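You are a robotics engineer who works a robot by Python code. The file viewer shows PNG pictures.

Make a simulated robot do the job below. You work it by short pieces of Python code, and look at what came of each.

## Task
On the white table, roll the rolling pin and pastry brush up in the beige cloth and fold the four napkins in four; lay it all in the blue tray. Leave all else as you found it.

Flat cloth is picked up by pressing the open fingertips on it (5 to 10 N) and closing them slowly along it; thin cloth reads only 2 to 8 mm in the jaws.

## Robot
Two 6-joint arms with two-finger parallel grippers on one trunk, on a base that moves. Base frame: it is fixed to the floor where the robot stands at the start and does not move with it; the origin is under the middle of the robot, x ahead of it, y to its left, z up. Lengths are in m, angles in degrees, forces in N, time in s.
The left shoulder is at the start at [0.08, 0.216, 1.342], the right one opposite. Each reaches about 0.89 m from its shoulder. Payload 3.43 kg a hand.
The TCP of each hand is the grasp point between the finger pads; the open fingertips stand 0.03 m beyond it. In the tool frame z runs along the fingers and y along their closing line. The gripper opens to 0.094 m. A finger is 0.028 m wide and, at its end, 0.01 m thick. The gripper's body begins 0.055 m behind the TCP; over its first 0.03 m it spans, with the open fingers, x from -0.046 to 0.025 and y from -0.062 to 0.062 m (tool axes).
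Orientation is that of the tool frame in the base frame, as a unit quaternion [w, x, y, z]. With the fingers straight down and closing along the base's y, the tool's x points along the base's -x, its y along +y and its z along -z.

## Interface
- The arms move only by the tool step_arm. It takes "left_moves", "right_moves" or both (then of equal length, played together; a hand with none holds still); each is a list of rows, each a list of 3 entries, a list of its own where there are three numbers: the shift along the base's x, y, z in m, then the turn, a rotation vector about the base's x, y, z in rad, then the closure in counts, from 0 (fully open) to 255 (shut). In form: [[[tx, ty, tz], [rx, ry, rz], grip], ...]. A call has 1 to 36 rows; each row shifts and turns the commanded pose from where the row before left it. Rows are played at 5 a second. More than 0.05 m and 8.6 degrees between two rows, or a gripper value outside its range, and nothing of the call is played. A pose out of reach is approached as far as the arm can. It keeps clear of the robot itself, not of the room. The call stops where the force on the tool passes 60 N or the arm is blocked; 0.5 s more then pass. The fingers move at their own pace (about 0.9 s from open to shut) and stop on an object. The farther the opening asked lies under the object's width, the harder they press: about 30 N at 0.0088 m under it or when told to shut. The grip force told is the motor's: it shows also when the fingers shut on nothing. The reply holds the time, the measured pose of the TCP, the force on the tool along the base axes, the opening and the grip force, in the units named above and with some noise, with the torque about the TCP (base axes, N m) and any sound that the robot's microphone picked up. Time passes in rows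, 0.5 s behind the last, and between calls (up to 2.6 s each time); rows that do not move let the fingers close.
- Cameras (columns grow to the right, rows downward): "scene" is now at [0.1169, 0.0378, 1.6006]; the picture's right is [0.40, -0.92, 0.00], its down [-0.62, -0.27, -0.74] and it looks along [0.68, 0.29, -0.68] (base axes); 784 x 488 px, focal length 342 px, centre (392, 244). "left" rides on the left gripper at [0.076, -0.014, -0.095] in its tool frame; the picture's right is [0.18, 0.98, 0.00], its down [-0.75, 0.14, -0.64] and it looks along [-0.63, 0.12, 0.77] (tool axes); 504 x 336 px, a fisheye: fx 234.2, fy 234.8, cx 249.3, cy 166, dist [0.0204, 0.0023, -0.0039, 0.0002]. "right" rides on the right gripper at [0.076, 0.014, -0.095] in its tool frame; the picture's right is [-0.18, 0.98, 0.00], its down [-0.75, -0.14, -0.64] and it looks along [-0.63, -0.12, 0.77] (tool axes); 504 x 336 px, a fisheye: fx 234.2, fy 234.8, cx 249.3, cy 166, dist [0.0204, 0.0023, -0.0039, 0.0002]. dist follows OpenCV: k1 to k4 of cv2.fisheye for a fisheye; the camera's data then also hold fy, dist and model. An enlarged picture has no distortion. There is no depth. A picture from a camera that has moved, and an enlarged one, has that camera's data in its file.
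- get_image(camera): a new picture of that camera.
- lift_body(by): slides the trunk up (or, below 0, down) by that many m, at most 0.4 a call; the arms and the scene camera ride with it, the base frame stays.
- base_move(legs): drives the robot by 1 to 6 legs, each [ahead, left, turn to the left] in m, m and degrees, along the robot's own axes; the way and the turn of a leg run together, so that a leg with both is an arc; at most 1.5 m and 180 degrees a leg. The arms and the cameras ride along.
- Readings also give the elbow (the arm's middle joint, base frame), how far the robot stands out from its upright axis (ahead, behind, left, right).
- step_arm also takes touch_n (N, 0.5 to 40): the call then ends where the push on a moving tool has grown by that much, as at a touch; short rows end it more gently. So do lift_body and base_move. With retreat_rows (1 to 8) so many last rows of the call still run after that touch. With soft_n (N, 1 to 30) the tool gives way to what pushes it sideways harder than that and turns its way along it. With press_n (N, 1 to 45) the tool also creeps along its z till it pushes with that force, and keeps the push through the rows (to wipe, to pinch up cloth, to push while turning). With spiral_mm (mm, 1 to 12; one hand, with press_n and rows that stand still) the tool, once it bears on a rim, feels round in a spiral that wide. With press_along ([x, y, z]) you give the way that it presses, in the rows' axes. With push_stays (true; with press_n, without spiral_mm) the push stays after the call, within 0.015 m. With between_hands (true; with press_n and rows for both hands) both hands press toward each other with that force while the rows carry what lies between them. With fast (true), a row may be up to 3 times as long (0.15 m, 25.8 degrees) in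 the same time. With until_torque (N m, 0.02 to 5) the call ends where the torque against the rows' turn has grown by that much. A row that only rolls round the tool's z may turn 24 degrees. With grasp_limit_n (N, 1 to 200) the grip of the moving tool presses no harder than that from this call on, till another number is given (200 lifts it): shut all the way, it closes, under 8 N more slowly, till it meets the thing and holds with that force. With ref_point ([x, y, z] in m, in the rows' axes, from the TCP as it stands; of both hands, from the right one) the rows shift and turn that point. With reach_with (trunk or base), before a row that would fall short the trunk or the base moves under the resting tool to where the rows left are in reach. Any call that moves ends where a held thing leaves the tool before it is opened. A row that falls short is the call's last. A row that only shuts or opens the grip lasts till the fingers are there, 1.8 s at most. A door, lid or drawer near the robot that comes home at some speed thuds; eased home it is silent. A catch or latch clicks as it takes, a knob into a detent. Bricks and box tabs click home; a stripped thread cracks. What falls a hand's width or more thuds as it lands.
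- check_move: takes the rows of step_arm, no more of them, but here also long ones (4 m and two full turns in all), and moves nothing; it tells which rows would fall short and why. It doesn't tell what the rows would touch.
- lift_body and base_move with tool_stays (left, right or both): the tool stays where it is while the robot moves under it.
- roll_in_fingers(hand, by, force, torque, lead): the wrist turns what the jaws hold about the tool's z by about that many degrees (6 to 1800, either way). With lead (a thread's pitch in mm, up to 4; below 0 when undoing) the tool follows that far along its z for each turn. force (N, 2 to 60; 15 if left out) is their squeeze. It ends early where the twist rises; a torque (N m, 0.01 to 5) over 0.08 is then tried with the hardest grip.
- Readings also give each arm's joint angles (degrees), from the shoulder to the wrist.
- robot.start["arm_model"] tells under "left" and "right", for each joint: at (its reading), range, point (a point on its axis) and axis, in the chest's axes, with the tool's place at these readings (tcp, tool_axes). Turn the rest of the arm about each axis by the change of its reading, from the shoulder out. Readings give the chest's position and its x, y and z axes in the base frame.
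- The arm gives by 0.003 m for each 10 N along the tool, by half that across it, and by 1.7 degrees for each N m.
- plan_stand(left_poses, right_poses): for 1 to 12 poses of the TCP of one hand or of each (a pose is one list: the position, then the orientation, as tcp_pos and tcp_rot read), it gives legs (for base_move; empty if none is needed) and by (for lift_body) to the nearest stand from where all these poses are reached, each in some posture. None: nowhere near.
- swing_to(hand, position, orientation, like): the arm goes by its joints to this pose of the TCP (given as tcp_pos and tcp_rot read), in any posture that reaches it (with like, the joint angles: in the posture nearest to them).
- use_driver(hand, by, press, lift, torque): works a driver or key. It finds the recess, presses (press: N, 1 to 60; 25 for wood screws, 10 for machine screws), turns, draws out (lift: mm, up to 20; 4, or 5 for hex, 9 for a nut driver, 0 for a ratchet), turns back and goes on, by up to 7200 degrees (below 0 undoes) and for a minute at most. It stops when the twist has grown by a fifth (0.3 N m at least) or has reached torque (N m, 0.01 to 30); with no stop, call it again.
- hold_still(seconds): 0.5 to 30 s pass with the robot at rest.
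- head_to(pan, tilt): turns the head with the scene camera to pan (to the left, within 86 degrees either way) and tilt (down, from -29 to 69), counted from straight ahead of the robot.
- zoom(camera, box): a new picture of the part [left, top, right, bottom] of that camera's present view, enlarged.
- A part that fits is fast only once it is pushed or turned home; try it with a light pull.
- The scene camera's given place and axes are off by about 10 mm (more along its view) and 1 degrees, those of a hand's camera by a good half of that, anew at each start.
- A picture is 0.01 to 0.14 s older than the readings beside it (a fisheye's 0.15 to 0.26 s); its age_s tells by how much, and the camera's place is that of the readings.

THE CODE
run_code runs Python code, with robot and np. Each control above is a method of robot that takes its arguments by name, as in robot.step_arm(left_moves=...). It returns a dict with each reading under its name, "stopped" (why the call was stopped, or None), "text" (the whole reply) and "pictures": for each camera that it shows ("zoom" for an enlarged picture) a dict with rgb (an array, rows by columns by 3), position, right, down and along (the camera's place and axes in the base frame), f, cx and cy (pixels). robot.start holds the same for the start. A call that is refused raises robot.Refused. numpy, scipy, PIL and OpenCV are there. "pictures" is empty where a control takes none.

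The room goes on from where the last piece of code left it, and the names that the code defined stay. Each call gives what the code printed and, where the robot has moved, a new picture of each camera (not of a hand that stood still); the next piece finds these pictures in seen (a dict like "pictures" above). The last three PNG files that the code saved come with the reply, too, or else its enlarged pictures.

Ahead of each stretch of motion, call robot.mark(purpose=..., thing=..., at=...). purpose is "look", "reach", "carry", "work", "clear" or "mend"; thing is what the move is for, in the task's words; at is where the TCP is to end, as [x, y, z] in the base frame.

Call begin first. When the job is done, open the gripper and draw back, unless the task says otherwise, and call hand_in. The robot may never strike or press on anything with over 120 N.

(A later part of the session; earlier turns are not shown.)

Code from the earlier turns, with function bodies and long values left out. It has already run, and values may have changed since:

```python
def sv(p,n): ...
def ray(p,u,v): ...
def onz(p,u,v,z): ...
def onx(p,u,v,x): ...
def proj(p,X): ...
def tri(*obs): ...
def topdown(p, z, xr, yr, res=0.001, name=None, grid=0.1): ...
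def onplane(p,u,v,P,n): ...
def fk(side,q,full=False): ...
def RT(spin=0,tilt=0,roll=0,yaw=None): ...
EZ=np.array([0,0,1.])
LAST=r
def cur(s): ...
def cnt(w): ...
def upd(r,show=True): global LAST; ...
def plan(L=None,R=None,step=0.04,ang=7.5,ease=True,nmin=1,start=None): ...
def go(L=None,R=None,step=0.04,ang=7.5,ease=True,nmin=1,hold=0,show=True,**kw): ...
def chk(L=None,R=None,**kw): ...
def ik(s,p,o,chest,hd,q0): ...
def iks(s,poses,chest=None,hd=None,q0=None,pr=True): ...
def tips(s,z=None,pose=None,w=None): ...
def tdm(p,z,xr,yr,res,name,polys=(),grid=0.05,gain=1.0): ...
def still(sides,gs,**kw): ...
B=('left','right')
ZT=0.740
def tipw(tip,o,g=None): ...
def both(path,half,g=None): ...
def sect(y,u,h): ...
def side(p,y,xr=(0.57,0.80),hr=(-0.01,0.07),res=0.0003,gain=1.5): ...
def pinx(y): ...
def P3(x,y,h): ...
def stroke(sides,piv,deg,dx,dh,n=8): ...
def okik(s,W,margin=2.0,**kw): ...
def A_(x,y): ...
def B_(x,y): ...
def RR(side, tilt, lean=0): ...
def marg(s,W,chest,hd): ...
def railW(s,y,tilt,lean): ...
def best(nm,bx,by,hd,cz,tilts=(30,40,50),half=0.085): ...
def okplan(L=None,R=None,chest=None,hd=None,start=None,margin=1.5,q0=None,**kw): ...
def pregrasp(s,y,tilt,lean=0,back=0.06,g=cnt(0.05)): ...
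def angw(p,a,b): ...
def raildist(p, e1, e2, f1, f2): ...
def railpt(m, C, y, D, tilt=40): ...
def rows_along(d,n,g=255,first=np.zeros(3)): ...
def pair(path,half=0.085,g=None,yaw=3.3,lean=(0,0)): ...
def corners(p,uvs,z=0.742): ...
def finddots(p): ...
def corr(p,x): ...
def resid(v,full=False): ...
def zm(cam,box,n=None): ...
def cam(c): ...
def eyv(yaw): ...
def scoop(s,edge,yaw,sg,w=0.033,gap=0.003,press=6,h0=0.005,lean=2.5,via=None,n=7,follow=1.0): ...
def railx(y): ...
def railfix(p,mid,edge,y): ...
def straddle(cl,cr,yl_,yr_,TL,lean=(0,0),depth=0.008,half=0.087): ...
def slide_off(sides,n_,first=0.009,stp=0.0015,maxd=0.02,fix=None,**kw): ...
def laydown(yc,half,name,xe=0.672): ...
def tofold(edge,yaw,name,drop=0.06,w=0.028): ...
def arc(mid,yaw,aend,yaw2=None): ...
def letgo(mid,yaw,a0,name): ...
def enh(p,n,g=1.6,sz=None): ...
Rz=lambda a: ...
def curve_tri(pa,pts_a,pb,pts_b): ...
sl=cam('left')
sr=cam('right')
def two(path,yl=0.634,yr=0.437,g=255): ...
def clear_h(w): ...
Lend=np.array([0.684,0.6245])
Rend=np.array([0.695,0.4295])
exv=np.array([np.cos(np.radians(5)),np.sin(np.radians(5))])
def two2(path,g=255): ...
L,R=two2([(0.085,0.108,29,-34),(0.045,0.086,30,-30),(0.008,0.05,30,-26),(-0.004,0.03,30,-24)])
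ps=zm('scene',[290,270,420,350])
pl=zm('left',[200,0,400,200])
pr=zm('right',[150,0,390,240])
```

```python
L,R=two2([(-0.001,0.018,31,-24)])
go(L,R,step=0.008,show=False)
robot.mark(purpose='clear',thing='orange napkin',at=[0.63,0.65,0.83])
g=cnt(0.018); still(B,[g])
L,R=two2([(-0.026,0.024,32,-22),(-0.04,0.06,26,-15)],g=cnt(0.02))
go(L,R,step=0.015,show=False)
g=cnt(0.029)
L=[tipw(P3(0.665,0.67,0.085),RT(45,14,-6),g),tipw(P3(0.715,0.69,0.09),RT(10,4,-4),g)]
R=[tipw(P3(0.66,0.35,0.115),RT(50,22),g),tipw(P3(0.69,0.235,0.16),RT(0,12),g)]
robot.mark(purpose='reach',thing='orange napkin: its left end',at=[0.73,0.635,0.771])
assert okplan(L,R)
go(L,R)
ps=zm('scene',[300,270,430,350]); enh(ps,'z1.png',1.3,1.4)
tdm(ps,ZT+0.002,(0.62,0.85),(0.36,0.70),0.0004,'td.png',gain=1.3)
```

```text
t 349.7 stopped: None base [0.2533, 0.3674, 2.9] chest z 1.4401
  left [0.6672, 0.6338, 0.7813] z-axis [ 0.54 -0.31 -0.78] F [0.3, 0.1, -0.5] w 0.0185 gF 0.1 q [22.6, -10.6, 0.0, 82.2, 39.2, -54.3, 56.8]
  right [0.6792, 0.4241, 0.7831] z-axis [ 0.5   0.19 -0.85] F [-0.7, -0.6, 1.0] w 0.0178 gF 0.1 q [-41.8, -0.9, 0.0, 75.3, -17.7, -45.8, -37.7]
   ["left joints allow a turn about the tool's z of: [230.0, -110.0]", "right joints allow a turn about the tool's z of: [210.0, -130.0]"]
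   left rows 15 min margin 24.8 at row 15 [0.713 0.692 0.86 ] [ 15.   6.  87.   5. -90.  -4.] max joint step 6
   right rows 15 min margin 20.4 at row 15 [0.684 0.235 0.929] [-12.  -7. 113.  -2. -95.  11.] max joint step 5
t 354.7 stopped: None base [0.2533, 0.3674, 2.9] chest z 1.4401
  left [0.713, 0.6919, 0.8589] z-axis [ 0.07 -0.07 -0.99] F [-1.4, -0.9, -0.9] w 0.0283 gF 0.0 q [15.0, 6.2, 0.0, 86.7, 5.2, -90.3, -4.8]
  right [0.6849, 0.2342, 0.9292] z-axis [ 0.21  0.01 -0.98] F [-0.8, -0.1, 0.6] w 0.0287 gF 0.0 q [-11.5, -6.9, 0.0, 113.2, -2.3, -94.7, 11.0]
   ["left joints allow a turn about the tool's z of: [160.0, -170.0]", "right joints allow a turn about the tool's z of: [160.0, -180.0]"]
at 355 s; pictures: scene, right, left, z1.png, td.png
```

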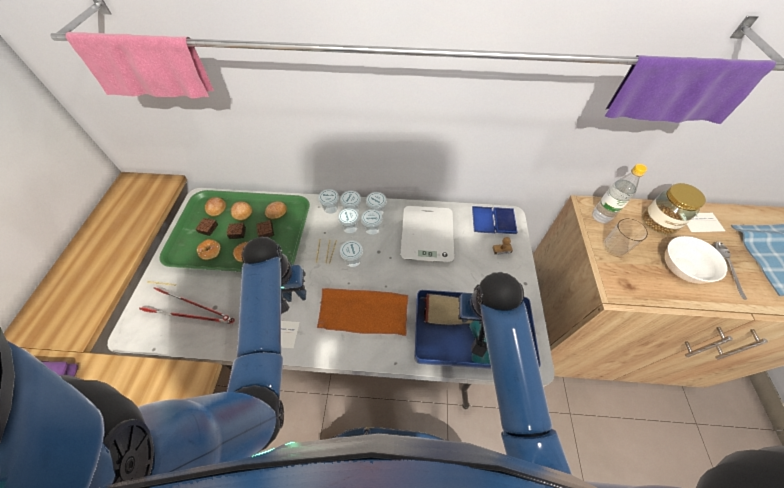

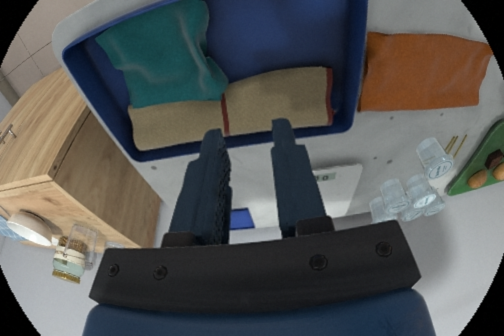

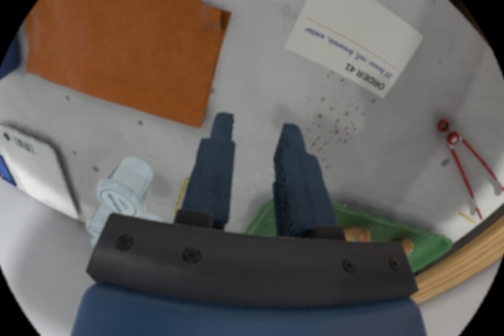

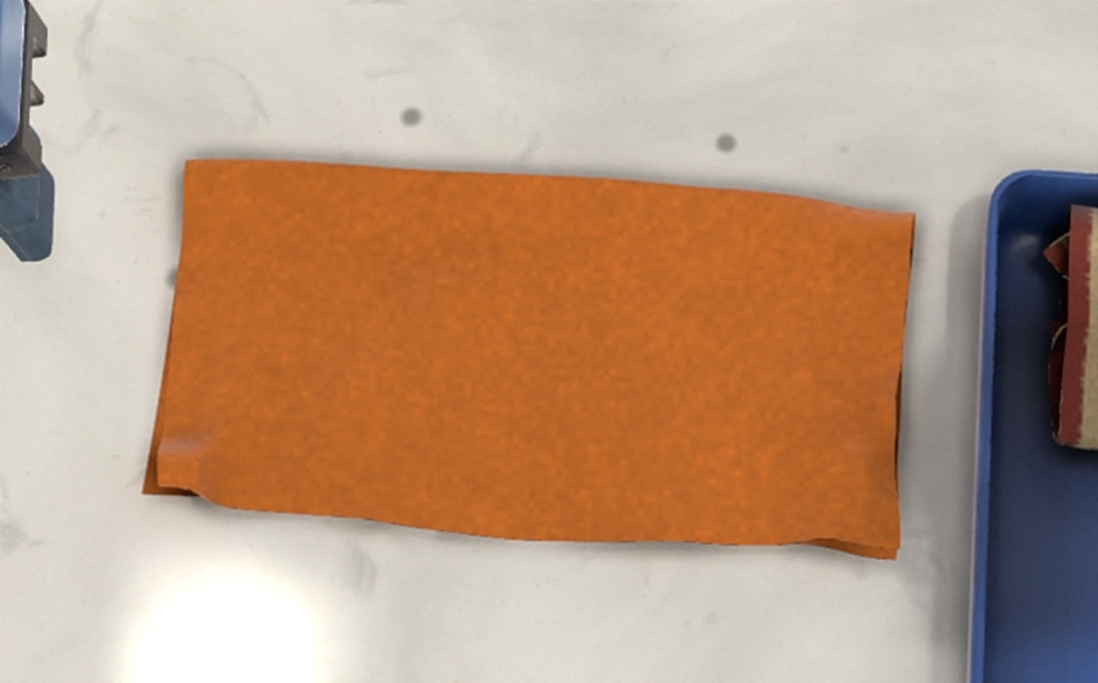

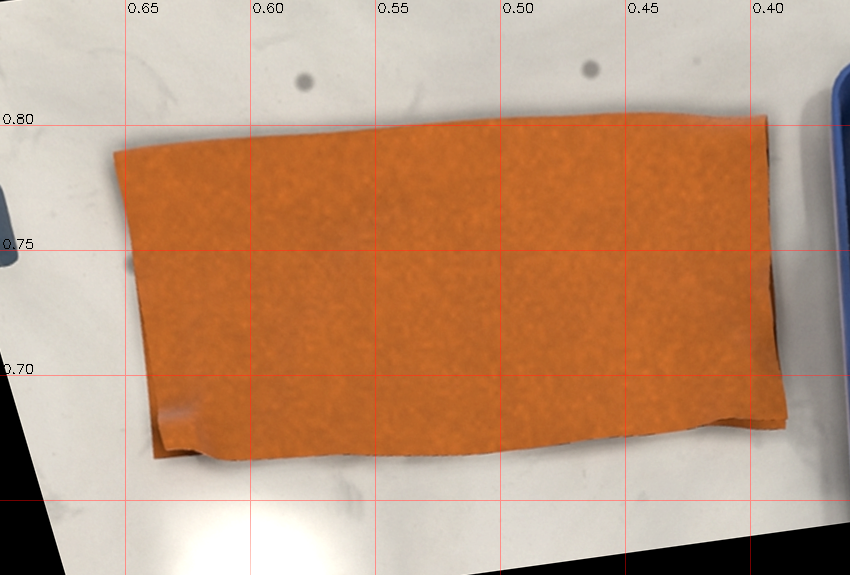

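```python
for cz in (1.38,1.35):
    ch=np.array(LAST['chest position']); ch[2]=cz; print(cz)
    iks('left',[tipw(P3(0.728,0.635,0),RT(0,0,-2.5,yaw=7)),tipw(P3(0.73,0.60,0.135),RT(0,6,-14)),tipw(P3(0.68,0.37,0.135),RT(0,6,-14)),tipw(P3(0.68,0.345,0.11),RT(0,3,-12)),tipw(P3(0.686,0.29,0.075),RT(0,0,8)),tipw(P3(0.689,0.247,0.018),RT(0,0,20)),tipw(P3(0.689,0.22,0.02),RT(0,0,12))],chest=ch)
    iks('right',[tipw(P3(0.741,0.42,0),RT(0,0,2.5,yaw=4)),tipw(P3(0.74,0.46,0.135),RT(0,6,14)),tipw(P3(0.688,0.235,0.135),RT(0,6,14)),tipw(P3(0.689,0.246,0.015),RT(0,0,20)),tipw(P3(0.69,0.05,0.13),RT(0,10,10))],chest=ch)
```

```text
1.38
  left [0.728 0.636 0.77 ] [  5.   9.  78.   3. -87.  -1.] ok
  left [0.726 0.607 0.904] [   7.    6.  104.   15. -106.   -2.] ok
  left [0.676 0.377 0.904] [-29.   3. 108.   9. -99.  32.] ok
  left [0.678 0.351 0.879] [-32.   7. 100.   9. -97.  34.] ok
  left [0.686 0.286 0.845] [ -45.   22.   72.   -6. -100.   44.] ok
  left [0.69  0.237 0.786] [-51.  48.  12. -13. -76.  56.] FAIL 0.024
  left [0.689 0.214 0.789] [-51.  43.  26.  -8. -78.  53.] ok
  right [0.741 0.419 0.77 ] [-30.  21.  62.   2. -81.  28.] ok
  right [0.737 0.453 0.904] [-30.  16.  92.   9. -95.  33.] ok
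  right [0.685 0.228 0.904] [  -1.   -3.  116.   14. -105.    6.] ok
  right [0.69  0.236 0.783] [  1.  -1.  90.  20. -90.  -2.] ok
  right [0.685 0.045 0.899] [  29.   -1.  112.   14. -107.  -23.] ok
1.35
  left [0.728 0.636 0.77 ] [  5.   9.  84.   3. -93.  -1.] ok
  left [0.726 0.607 0.904] [   7.    8.  108.   16. -111.   -0.] ok
  left [0.676 0.377 0.904] [ -29.    5.  112.   10. -104.   33.] ok
  left [0.678 0.351 0.879] [ -32.    8.  104.    9. -103.   35.] ok
  left [0.686 0.286 0.845] [ -45.   22.   77.   -6. -106.   44.] ok
  left [0.69  0.237 0.786] [-51.  41.  34. -12. -90.  53.] ok
  left [0.689 0.214 0.789] [-51.  38.  41.  -7. -89.  52.] ok
  right [0.741 0.419 0.77 ] [-30.  20.  69.   2. -87.  28.] ok
  right [0.737 0.453 0.904] [ -30.   17.   96.    9. -100.   34.] ok
  right [0.685 0.228 0.904] [  -1.   -2.  120.   15. -111.    8.] ok
  right [0.69  0.236 0.783] [  1.  -1.  96.  20. -95.   0.] ok
  right [0.685 0.045 0.899] [  29.    1.  116.   15. -112.  -22.] ok
at 355 s; pictures: none, as the robot has not moved
```

```python
eL=np.array([0.728,0.6462]); ywL=7; w=0.028; g=cnt(w+0.001)
cL=np.r_[eL,ZT]+eyv(ywL)*(0.003-w/2)
L=[tipw(P3(0.722,0.665,0.105),RT(5,2,-3),g),tipw(cL+EZ*0.115,RT(0,0,-2.5,yaw=ywL),g)]
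R=[tipw(P3(0.715,0.33,0.165),RT(0,8),g),tipw(P3(0.741,0.415,0.155),RT(0,3,2.5,yaw=4),g)]
robot.mark(purpose='reach',thing='orange napkin: its two ends',at=[cL[0],cL[1],0.771])
assert okplan(L,R)
go(L,R,show=False); upd(robot.lift_body(by=-0.085),False)
scoop('left',eL,ywL,+1,w=w,h0=0.0035)
pl=zm('left',[160,0,340,180]); enh(pl,'z2.png',1.7,1.5)
```

```text
left rows 6 min margin 17.9 at row 6 [0.729 0.637 0.885] [  5.   9.  88.   3. -97.  -1.] max joint step 2
   right rows 6 min margin 15.5 at row 4 [0.721 0.361 0.933] [ -27.    9.   97.   -2. -100.   26.] max joint step 8
t 359.9 stopped: None base [0.2533, 0.3674, 2.9] chest z 1.3554
  left [0.7293, 0.6365, 0.7705] z-axis [ 0.01 -0.04 -1.  ] F [-1.1, -1.0, 6.1] w 0.0283 gF 0.1 q [5.5, 8.8, 0.0, 82.9, 2.5, -91.6, -1.3]
  right [0.7383, 0.4138, 0.8402] z-axis [ 0.05  0.05 -1.  ] F [0.0, -0.4, 1.0] w 0.0287 gF 0.1 q [-30.1, 16.7, 0.0, 84.5, 0.7, -97.3, 29.1]
   ["left joints allow a turn about the tool's z of: [170.0, -170.0]"]
t 361.7 stopped: None base [0.2533, 0.3674, 2.9] chest z 1.3554
  left [0.7314, 0.6251, 0.7709] z-axis [ 0.01 -0.05 -1.  ] F [-0.6, 3.6, 5.4] w 0.0024 gF 18.3 q [3.9, 8.9, 0.0, 82.9, 2.6, -91.5, 0.5]
  right [0.7382, 0.414, 0.8404] z-axis [ 0.05  0.05 -1.  ] F [-0.3, -0.4, 1.1] w 0.0287 gF 0.1 q [-30.1, 16.7, 0.0, 84.5, 0.7, -97.3, 29.1]
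   ["left joints allow a turn about the tool's z of: [170.0, -170.0]"]
at 362 s; pictures: scene, right, left, z2.png
```

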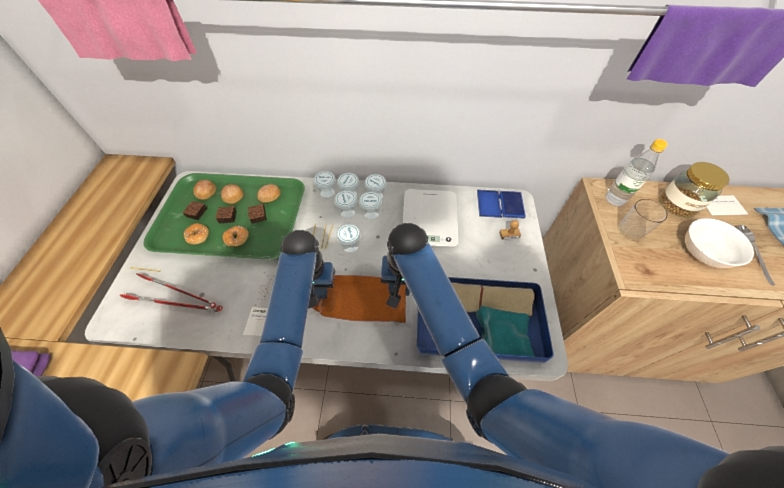

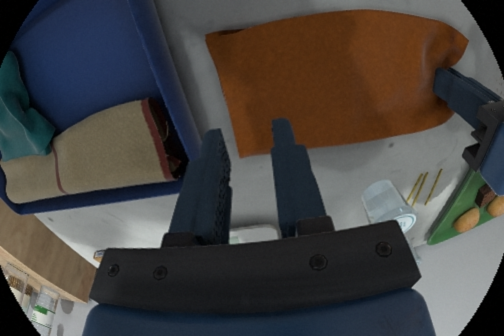

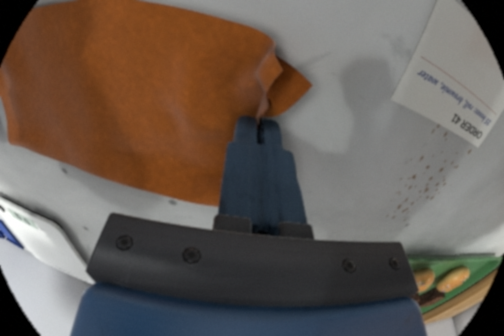

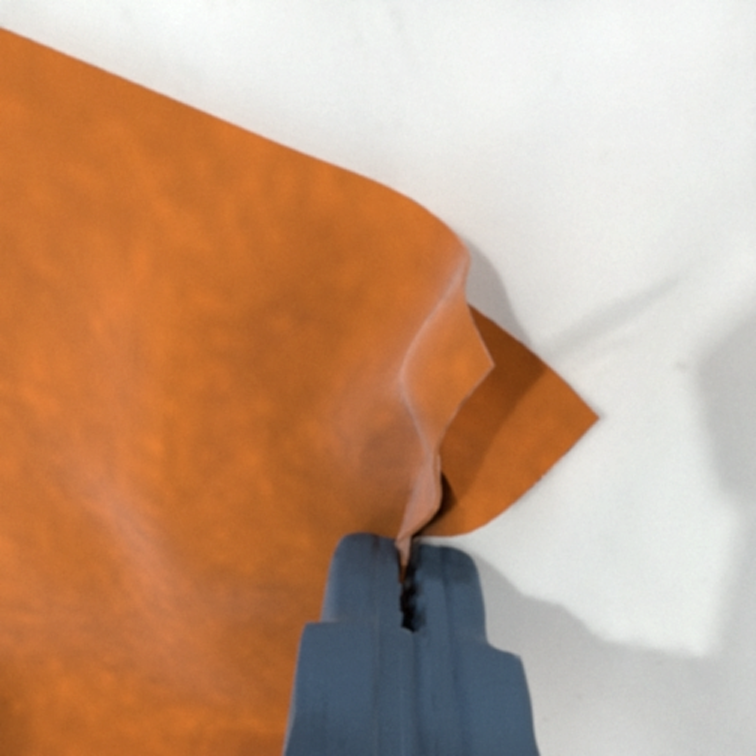

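```python
L=[tipw(P3(0.731,0.628,0.012),RT(0,0,-4,yaw=6),255),tipw(P3(0.729,0.644,0.02),RT(0,0,-6,yaw=5),255)]
R=[tipw(P3(0.741,0.418,0.05),RT(0,1,2.5,yaw=4),g),tipw(P3(0.741,0.42,0.03),RT(0,0,2.5,yaw=4),g)]
assert okplan(L,R,step=0.012)
go(L,R,step=0.012)
pr=zm('right',[130,0,370,240]); enh(pr,'z3.png',1.7,1.5)
pl=zm('left',[160,0,340,180]); enh(pl,'z2.png',1.7,1.5)
tdm(cam('right'),ZT+0.002,(0.64,0.84),(0.34,0.54),0.0003,'td.png',gain=1.5)
```

```text
left rows 5 min margin 19.5 at row 5 [0.729 0.647 0.79 ] [  9.   9.  86.   6. -95.  -6.] max joint step 2
   right rows 5 min margin 18.3 at row 1 [0.739 0.415 0.835] [-30.  17.  83.   1. -97.  29.] max joint step 3
t 363.2 stopped: None base [0.2533, 0.3674, 2.9] chest z 1.3554
  left [0.7281, 0.6466, 0.7874] z-axis [ 0.01 -0.1  -0.99] F [-0.9, -1.0, -1.4] w 0.0024 gF 30.5 q [8.5, 9.0, 0.0, 85.5, 5.8, -95.3, -6.0]
  right [0.7416, 0.4188, 0.7999] z-axis [ 0.    0.04 -1.  ] F [-0.2, -1.1, 3.4] w 0.0287 gF 0.1 q [-29.8, 19.2, 0.0, 73.8, 1.9, -91.7, 28.4]
   ["left joints allow a turn about the tool's z of: [160.0, -170.0]", "right joints allow a turn about the tool's z of: [140.0, -200.0]"]
at 363 s; pictures: scene, right, left, z3.png, z2.png, td.png
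```

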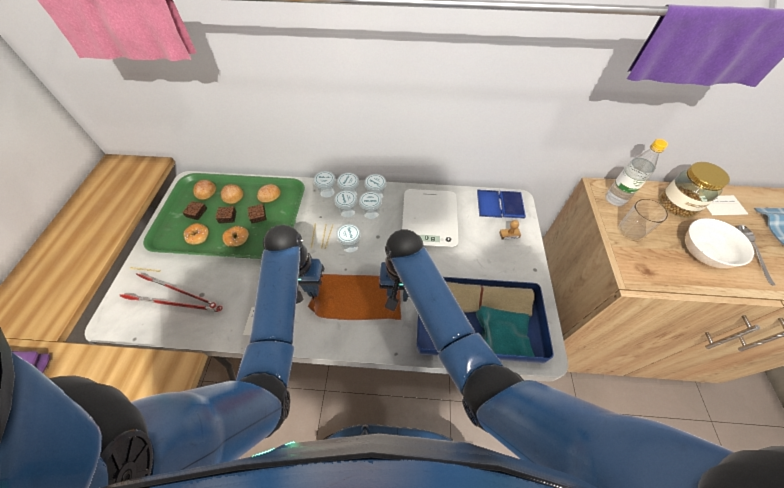

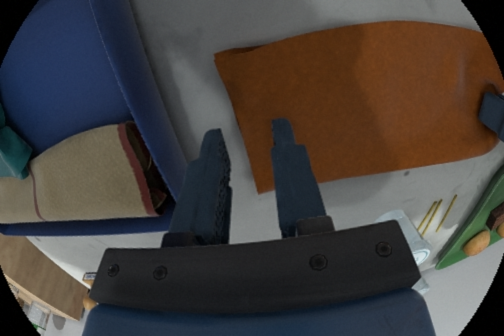

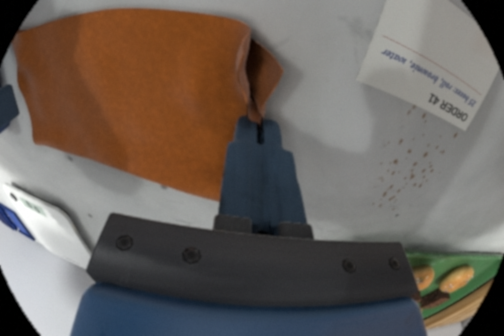

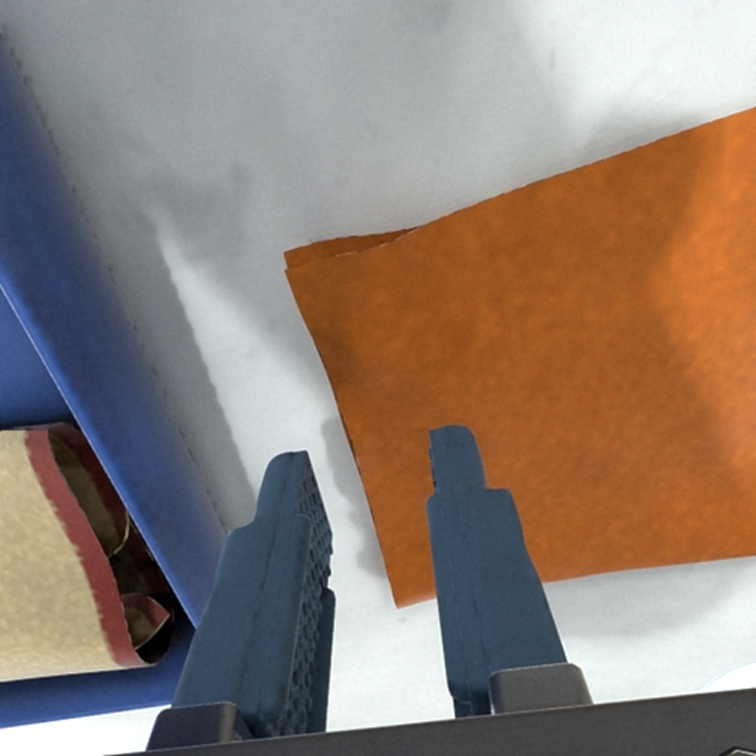

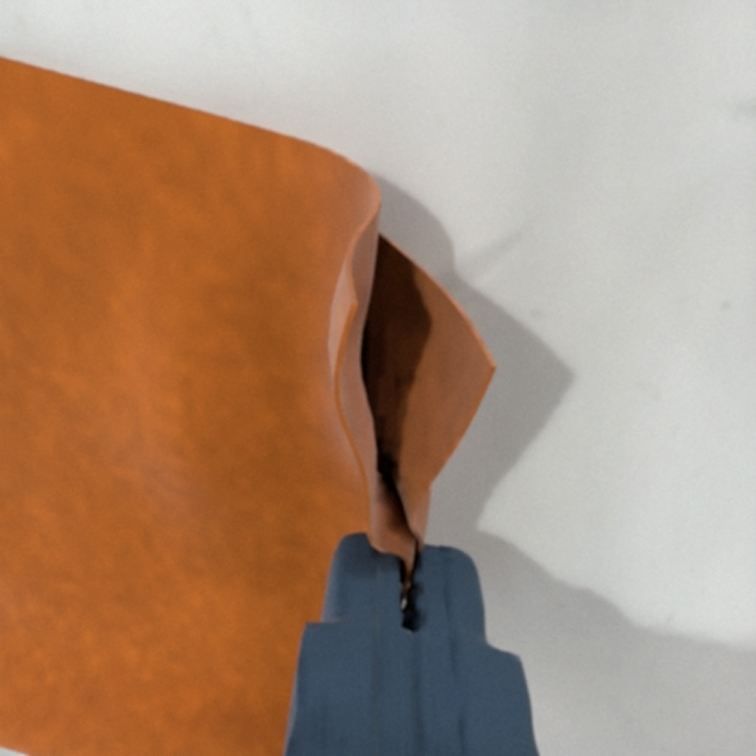

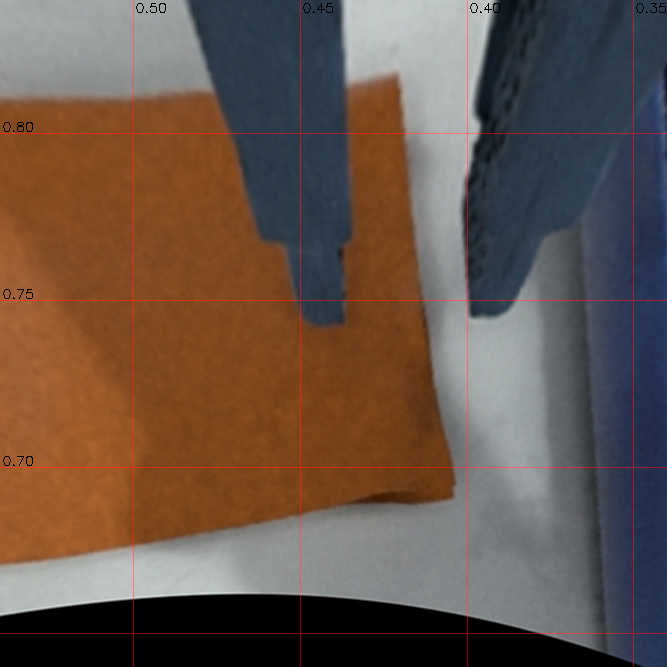

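```python
eR=np.array([0.752,0.4132]); ywR=7
scoop('right',eR,ywR,-1,w=0.028,h0=0.0035)
pr=zm('right',[160,0,340,180]); enh(pr,'z3.png',1.7,1.5)
```

```text
t 365.6 stopped: None base [0.2534, 0.3674, 2.9] chest z 1.3555
  left [0.7282, 0.6465, 0.7873] z-axis [ 0.01 -0.1  -0.99] F [-1.0, -1.1, -1.3] w 0.0024 gF 30.3 q [8.5, 9.0, 0.0, 85.5, 5.8, -95.3, -6.0]
  right [0.7509, 0.4226, 0.7705] z-axis [-0.    0.05 -1.  ] F [1.1, -1.7, 7.6] w 0.0287 gF 0.3 q [-29.4, 21.6, 0.0, 64.8, 2.4, -85.1, 25.3]
   ["right joints allow a turn about the tool's z of: [140.0, -190.0]"]
t 367.5 stopped: None base [0.2533, 0.3674, 2.9] chest z 1.3554
  left [0.7281, 0.6465, 0.7872] z-axis [ 0.01 -0.1  -0.99] F [-0.2, -1.4, -1.4] w 0.0024 gF 30.4 q [8.5, 9.0, 0.0, 85.5, 5.8, -95.3, -6.0]
  right [0.7497, 0.4345, 0.7713] z-axis [-0.01  0.05 -1.  ] F [0.0, -3.3, 4.7] w 0.0024 gF 9.2 q [-30.6, 22.8, 0.0, 63.1, 2.6, -84.7, 26.4]
   ["right joints allow a turn about the tool's z of: [140.0, -190.0]"]
at 367 s; pictures: scene, right, z3.png
```

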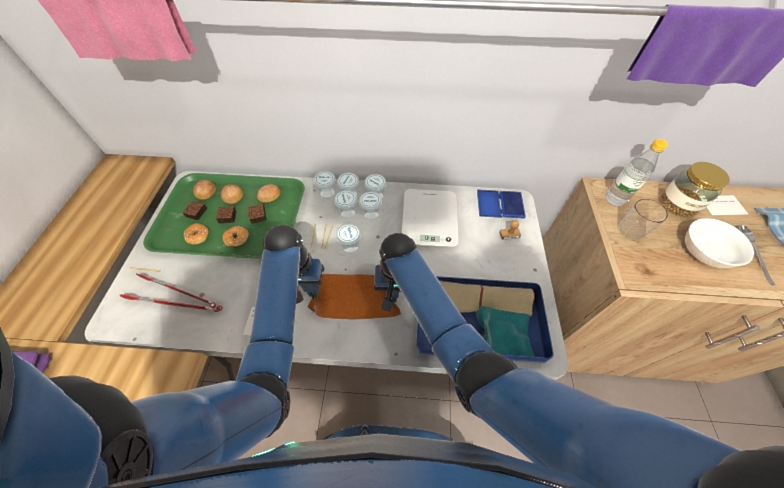

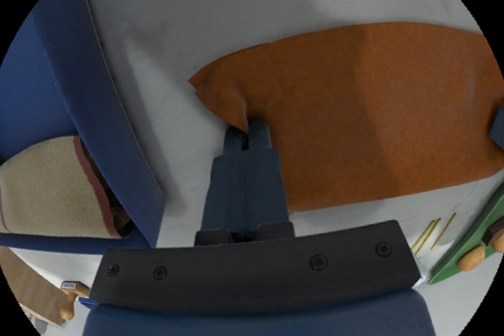

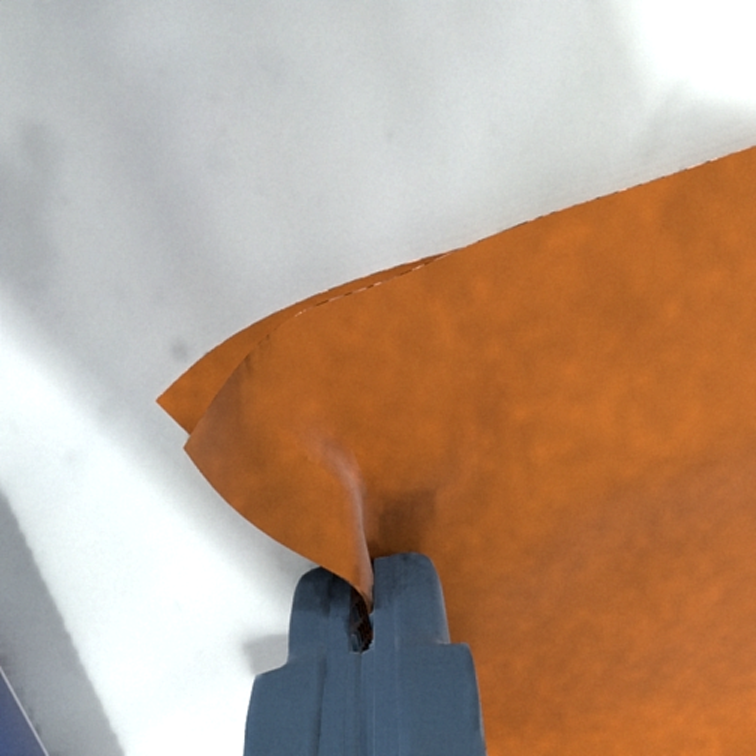

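```python
def ends(path,yaw=3.5,g=255):
    L=[];R=[]
    for w_ in path:
        x,y,sep,hl,hr,t,ll,lr=w_[:8]; yw_=w_[8] if len(w_)>8 else yaw; ey=eyv(yw_); c=np.array([x,y,ZT])
        L.append(tipw(c+ey*sep/2+EZ*hl,RT(0,t,-ll,yaw=yw_),g)); R.append(tipw(c-ey*sep/2+EZ*hr,RT(0,t,lr,yaw=yw_),g))
    return L,R
robot.mark(purpose='carry',thing='orange napkin, folded in half',at=[0.689,0.246,0.785])
still(['right'],[255])
L,R=ends([(0.739,0.54,0.202,0.026,0.018,0,7,5,6),(0.738,0.538,0.17,0.06,0.06,2,11,11,5.5)])
assert okplan(L,R,step=0.015)
go(L,R,step=0.015)
pr=zm('right',[160,0,420,220]); enh(pr,'z3.png',1.7,1.5)
pl=zm('left',[90,0,340,220]); enh(pl,'z2.png',1.7,1.5)
ps=zm('scene',[295,265,425,345]); enh(ps,'z1.png',1.3,1.3)
```

```text
t 367.7 stopped: None base [0.2534, 0.3674, 2.9] chest z 1.3554
  left [0.728, 0.6464, 0.7874] z-axis [ 0.01 -0.1  -0.99] F [-0.2, -1.4, -1.2] w 0.0024 gF 30.0 q [8.5, 9.0, 0.0, 85.5, 5.8, -95.3, -6.0]
  right [0.7496, 0.4345, 0.7713] z-axis [-0.    0.05 -1.  ] F [0.6, -3.4, 4.7] w 0.0024 gF 8.7 q [-30.6, 22.8, 0.0, 63.1, 2.6, -84.7, 26.4]
   ["right joints allow a turn about the tool's z of: [140.0, -190.0]"]
   left rows 5 min margin 14.2 at row 5 [0.728 0.628 0.829] [   9.    8.   94.   11. -101.   -4.] max joint step 3
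   right rows 5 min margin 24.2 at row 5 [0.746 0.448 0.829] [-29.  19.  79.   9. -91.  28.] max joint step 4
t 369.2 stopped: None base [0.2533, 0.3674, 2.9] chest z 1.3554
  left [0.7281, 0.6279, 0.8287] z-axis [ 0.05 -0.19 -0.98] F [-0.1, 0.3, -2.5] w 0.0024 gF 30.1 q [8.7, 7.7, 0.0, 94.1, 11.4, -100.9, -3.7]
  right [0.7451, 0.4479, 0.8284] z-axis [ 0.02  0.19 -0.98] F [-0.2, -1.6, 0.5] w 0.0024 gF 9.3 q [-29.6, 18.9, 0.0, 78.7, 8.8, -90.7, 27.8]
   ["left joints allow a turn about the tool's z of: [160.0, -170.0]", "right joints allow a turn about the tool's z of: [140.0, -200.0]"]
at 369 s; pictures: scene, right, left, z3.png, z2.png, z1.png
```

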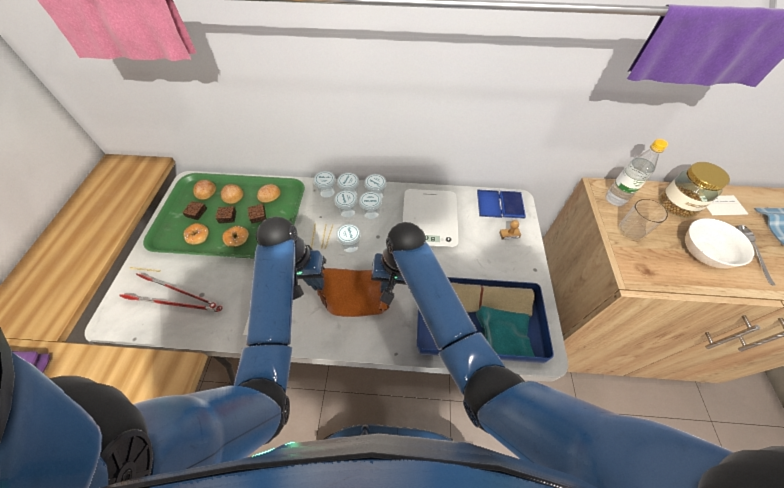

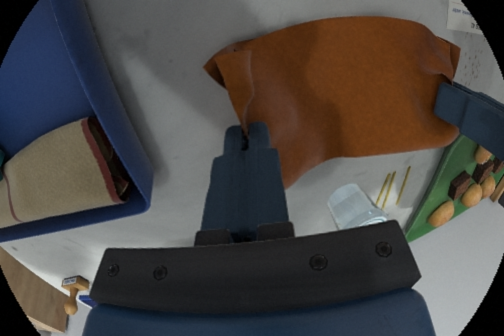

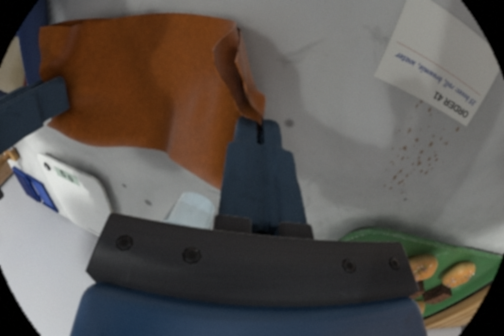

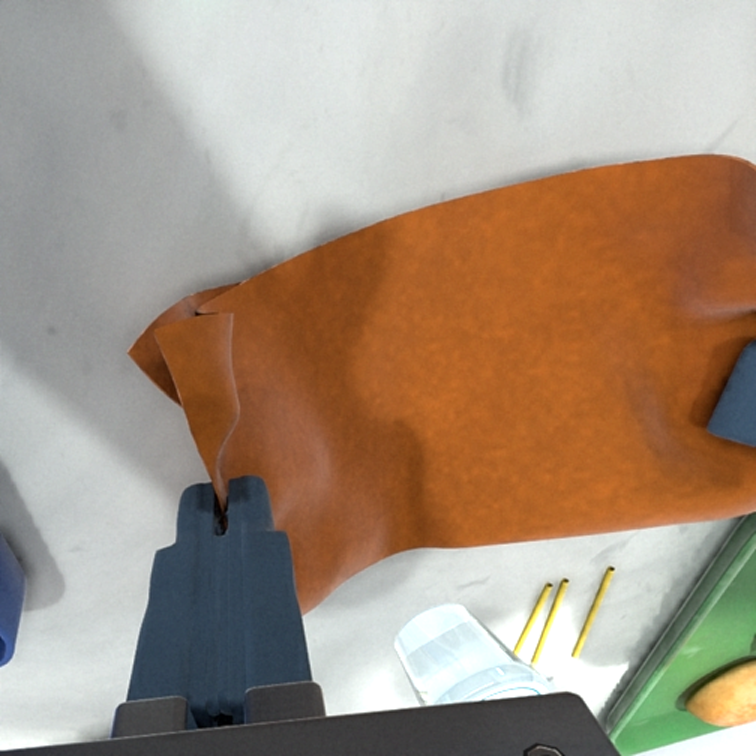

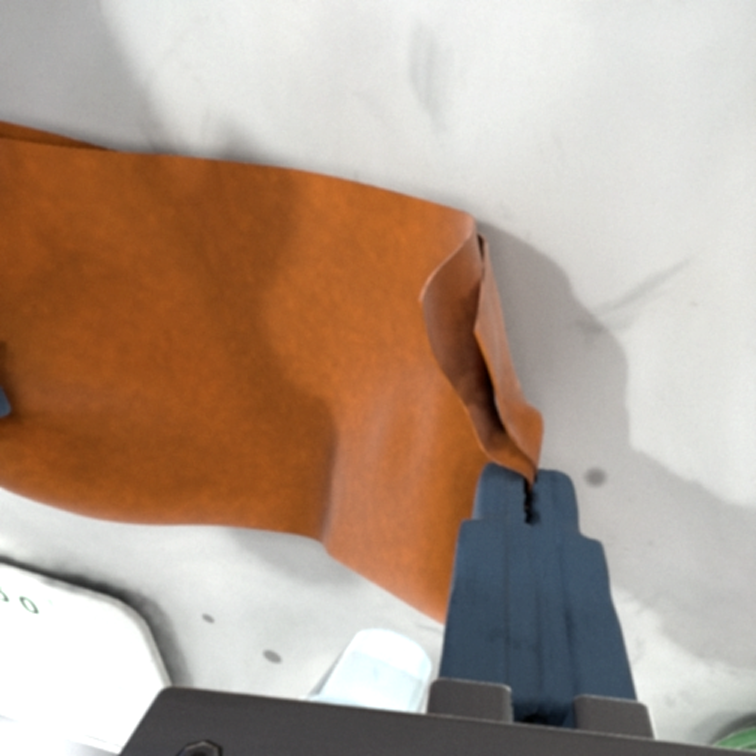

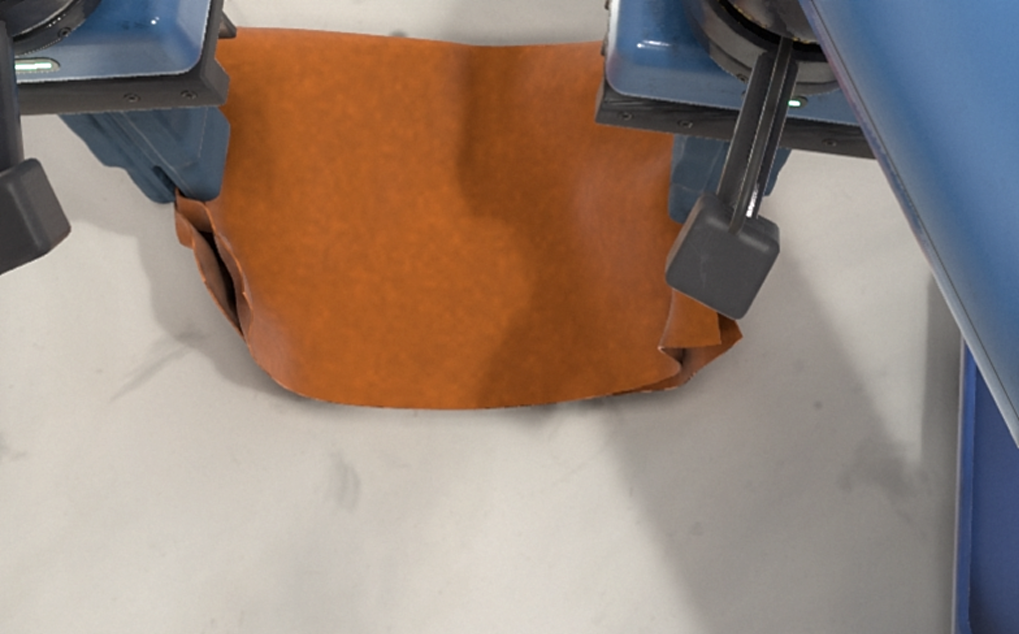

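```python
L,R=ends([(0.73,0.53,0.145,0.11,0.11,7,13,13,5),(0.715,0.48,0.135,0.14,0.14,11,14,14,4.5)])
assert okplan(L,R,step=0.02)
go(L,R,step=0.02)
pr=zm('right',[160,0,420,220]); enh(pr,'z3.png',1.7,1.5)
pl=zm('left',[90,0,340,220]); enh(pl,'z2.png',1.7,1.5)
ps=zm('scene',[310,255,460,350]); enh(ps,'z1.png',1.3,1.3)
```

```text
left rows 7 min margin 9.5 at row 5 [0.712 0.584 0.898] [   4.    2.  112.   14. -105.    4.] max joint step 5
   right rows 7 min margin 16.0 at row 7 [0.715 0.405 0.909] [-28.   8. 107.   8. -99.  30.] max joint step 5
t 371.4 stopped: None base [0.2533, 0.3675, 2.9] chest z 1.3554
  left [0.7032, 0.5546, 0.9095] z-axis [ 0.21 -0.22 -0.95] F [0.0, 0.5, -1.2] w 0.0024 gF 29.9 q [-0.5, 0.1, 0.0, 116.9, 13.8, -104.6, 8.6]
  right [0.7156, 0.4052, 0.9083] z-axis [ 0.16  0.25 -0.95] F [0.1, -0.7, 0.8] w 0.0024 gF 8.4 q [-27.4, 8.3, 0.0, 106.9, 8.0, -99.3, 29.5]
   ["left joints allow a turn about the tool's z of: [180.0, -160.0]", "right joints allow a turn about the tool's z of: [140.0, -200.0]"]
at 372 s; pictures: scene, right, left, z3.png, z2.png, z1.png
```

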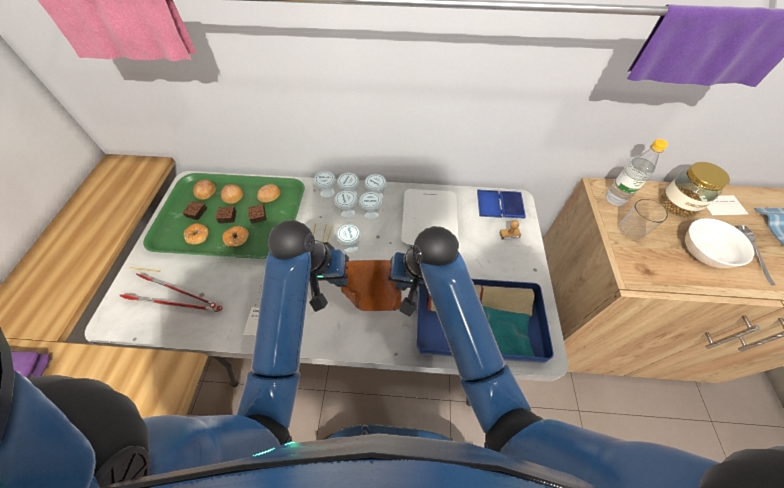

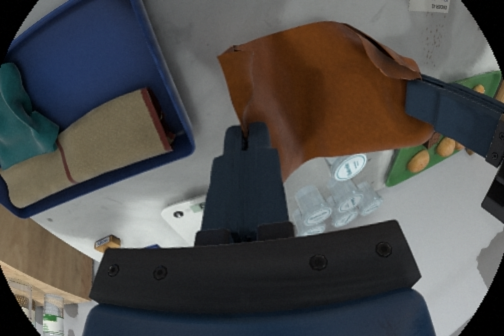

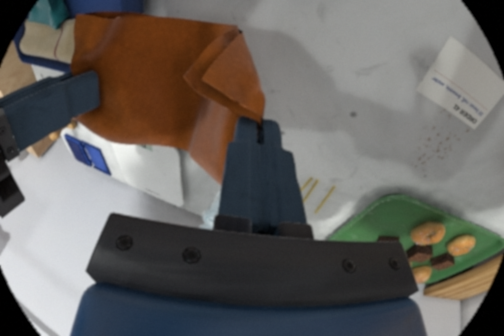

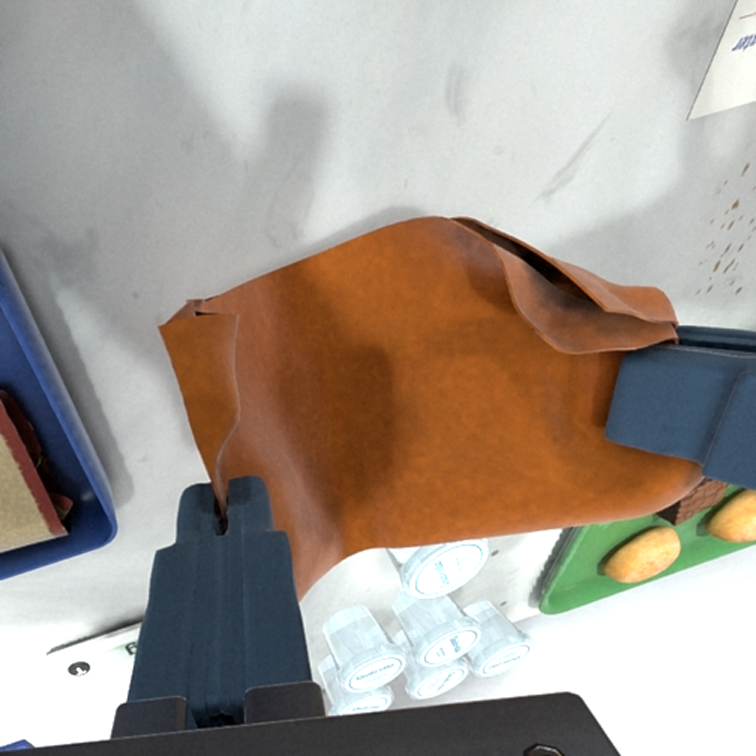

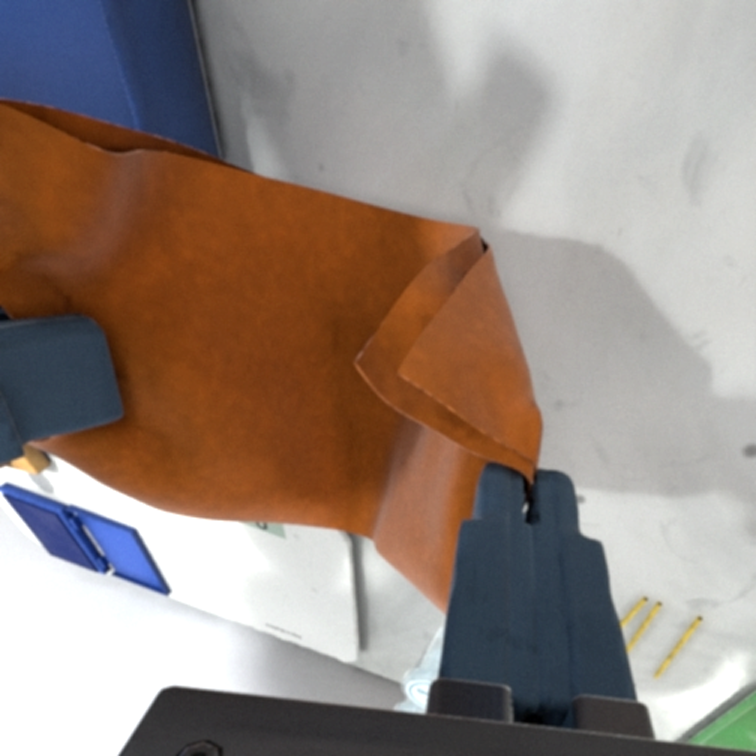

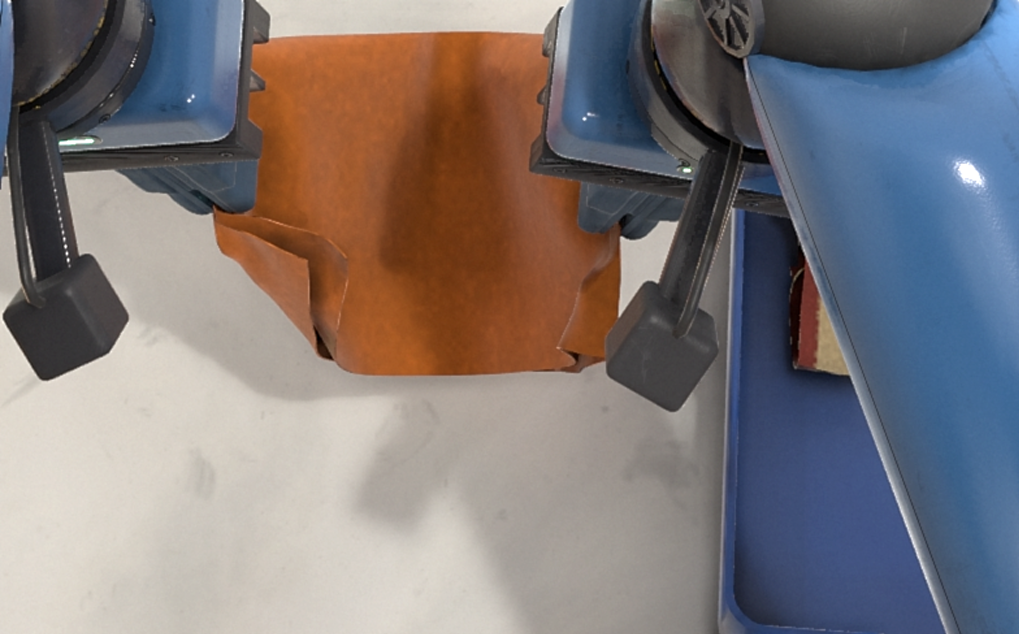

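```python
L,R=ends([(0.697,0.39,0.13,0.142,0.142,12,14,14),(0.686,0.305,0.118,0.138,0.122,11,14,16),(0.685,0.298,0.108,0.122,0.065,7,13,17),(0.685,0.296,0.101,0.106,0.018,3,10,17)])
assert okplan(L,R,step=0.025)
go(L,R,step=0.025,hold=1)
pr=zm('right',[130,0,390,220]); enh(pr,'z3.png',1.7,1.5)
pl=zm('left',[90,0,340,220]); enh(pl,'z2.png',1.7,1.5)
ps=zm('scene',[400,265,540,365]); enh(ps,'z1.png',1.3,1.3)
```

```text
left rows 13 min margin 10.9 at row 1 [0.701 0.543 0.91 ] [  -3.   -0.  117.   13. -104.   10.] max joint step 5
   right rows 13 min margin 12.8 at row 6 [0.689 0.276 0.906] [  -9.   -4.  120.   13. -102.   15.] max joint step 5
t 374.9 stopped: None base [0.2533, 0.3674, 2.9] chest z 1.3554
  left [0.6805, 0.3513, 0.8751] z-axis [ 0.06 -0.17 -0.98] F [-0.9, -0.3, 1.5] w 0.0024 gF 29.1 q [-32.9, 8.1, 0.0, 102.1, 6.8, -101.9, 35.8]
  right [0.6871, 0.2361, 0.7862] z-axis [ 0.04  0.29 -0.96] F [-0.8, -1.0, 0.7] w 0.0024 gF 8.9 q [-0.7, -3.1, 0.0, 98.1, 16.9, -91.6, 1.4]
   ["left joints allow a turn about the tool's z of: [200.0, -130.0]", "right joints allow a turn about the tool's z of: [170.0, -170.0]"]
at 375 s; pictures: scene, right, left, z3.png, z2.png, z1.png
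```

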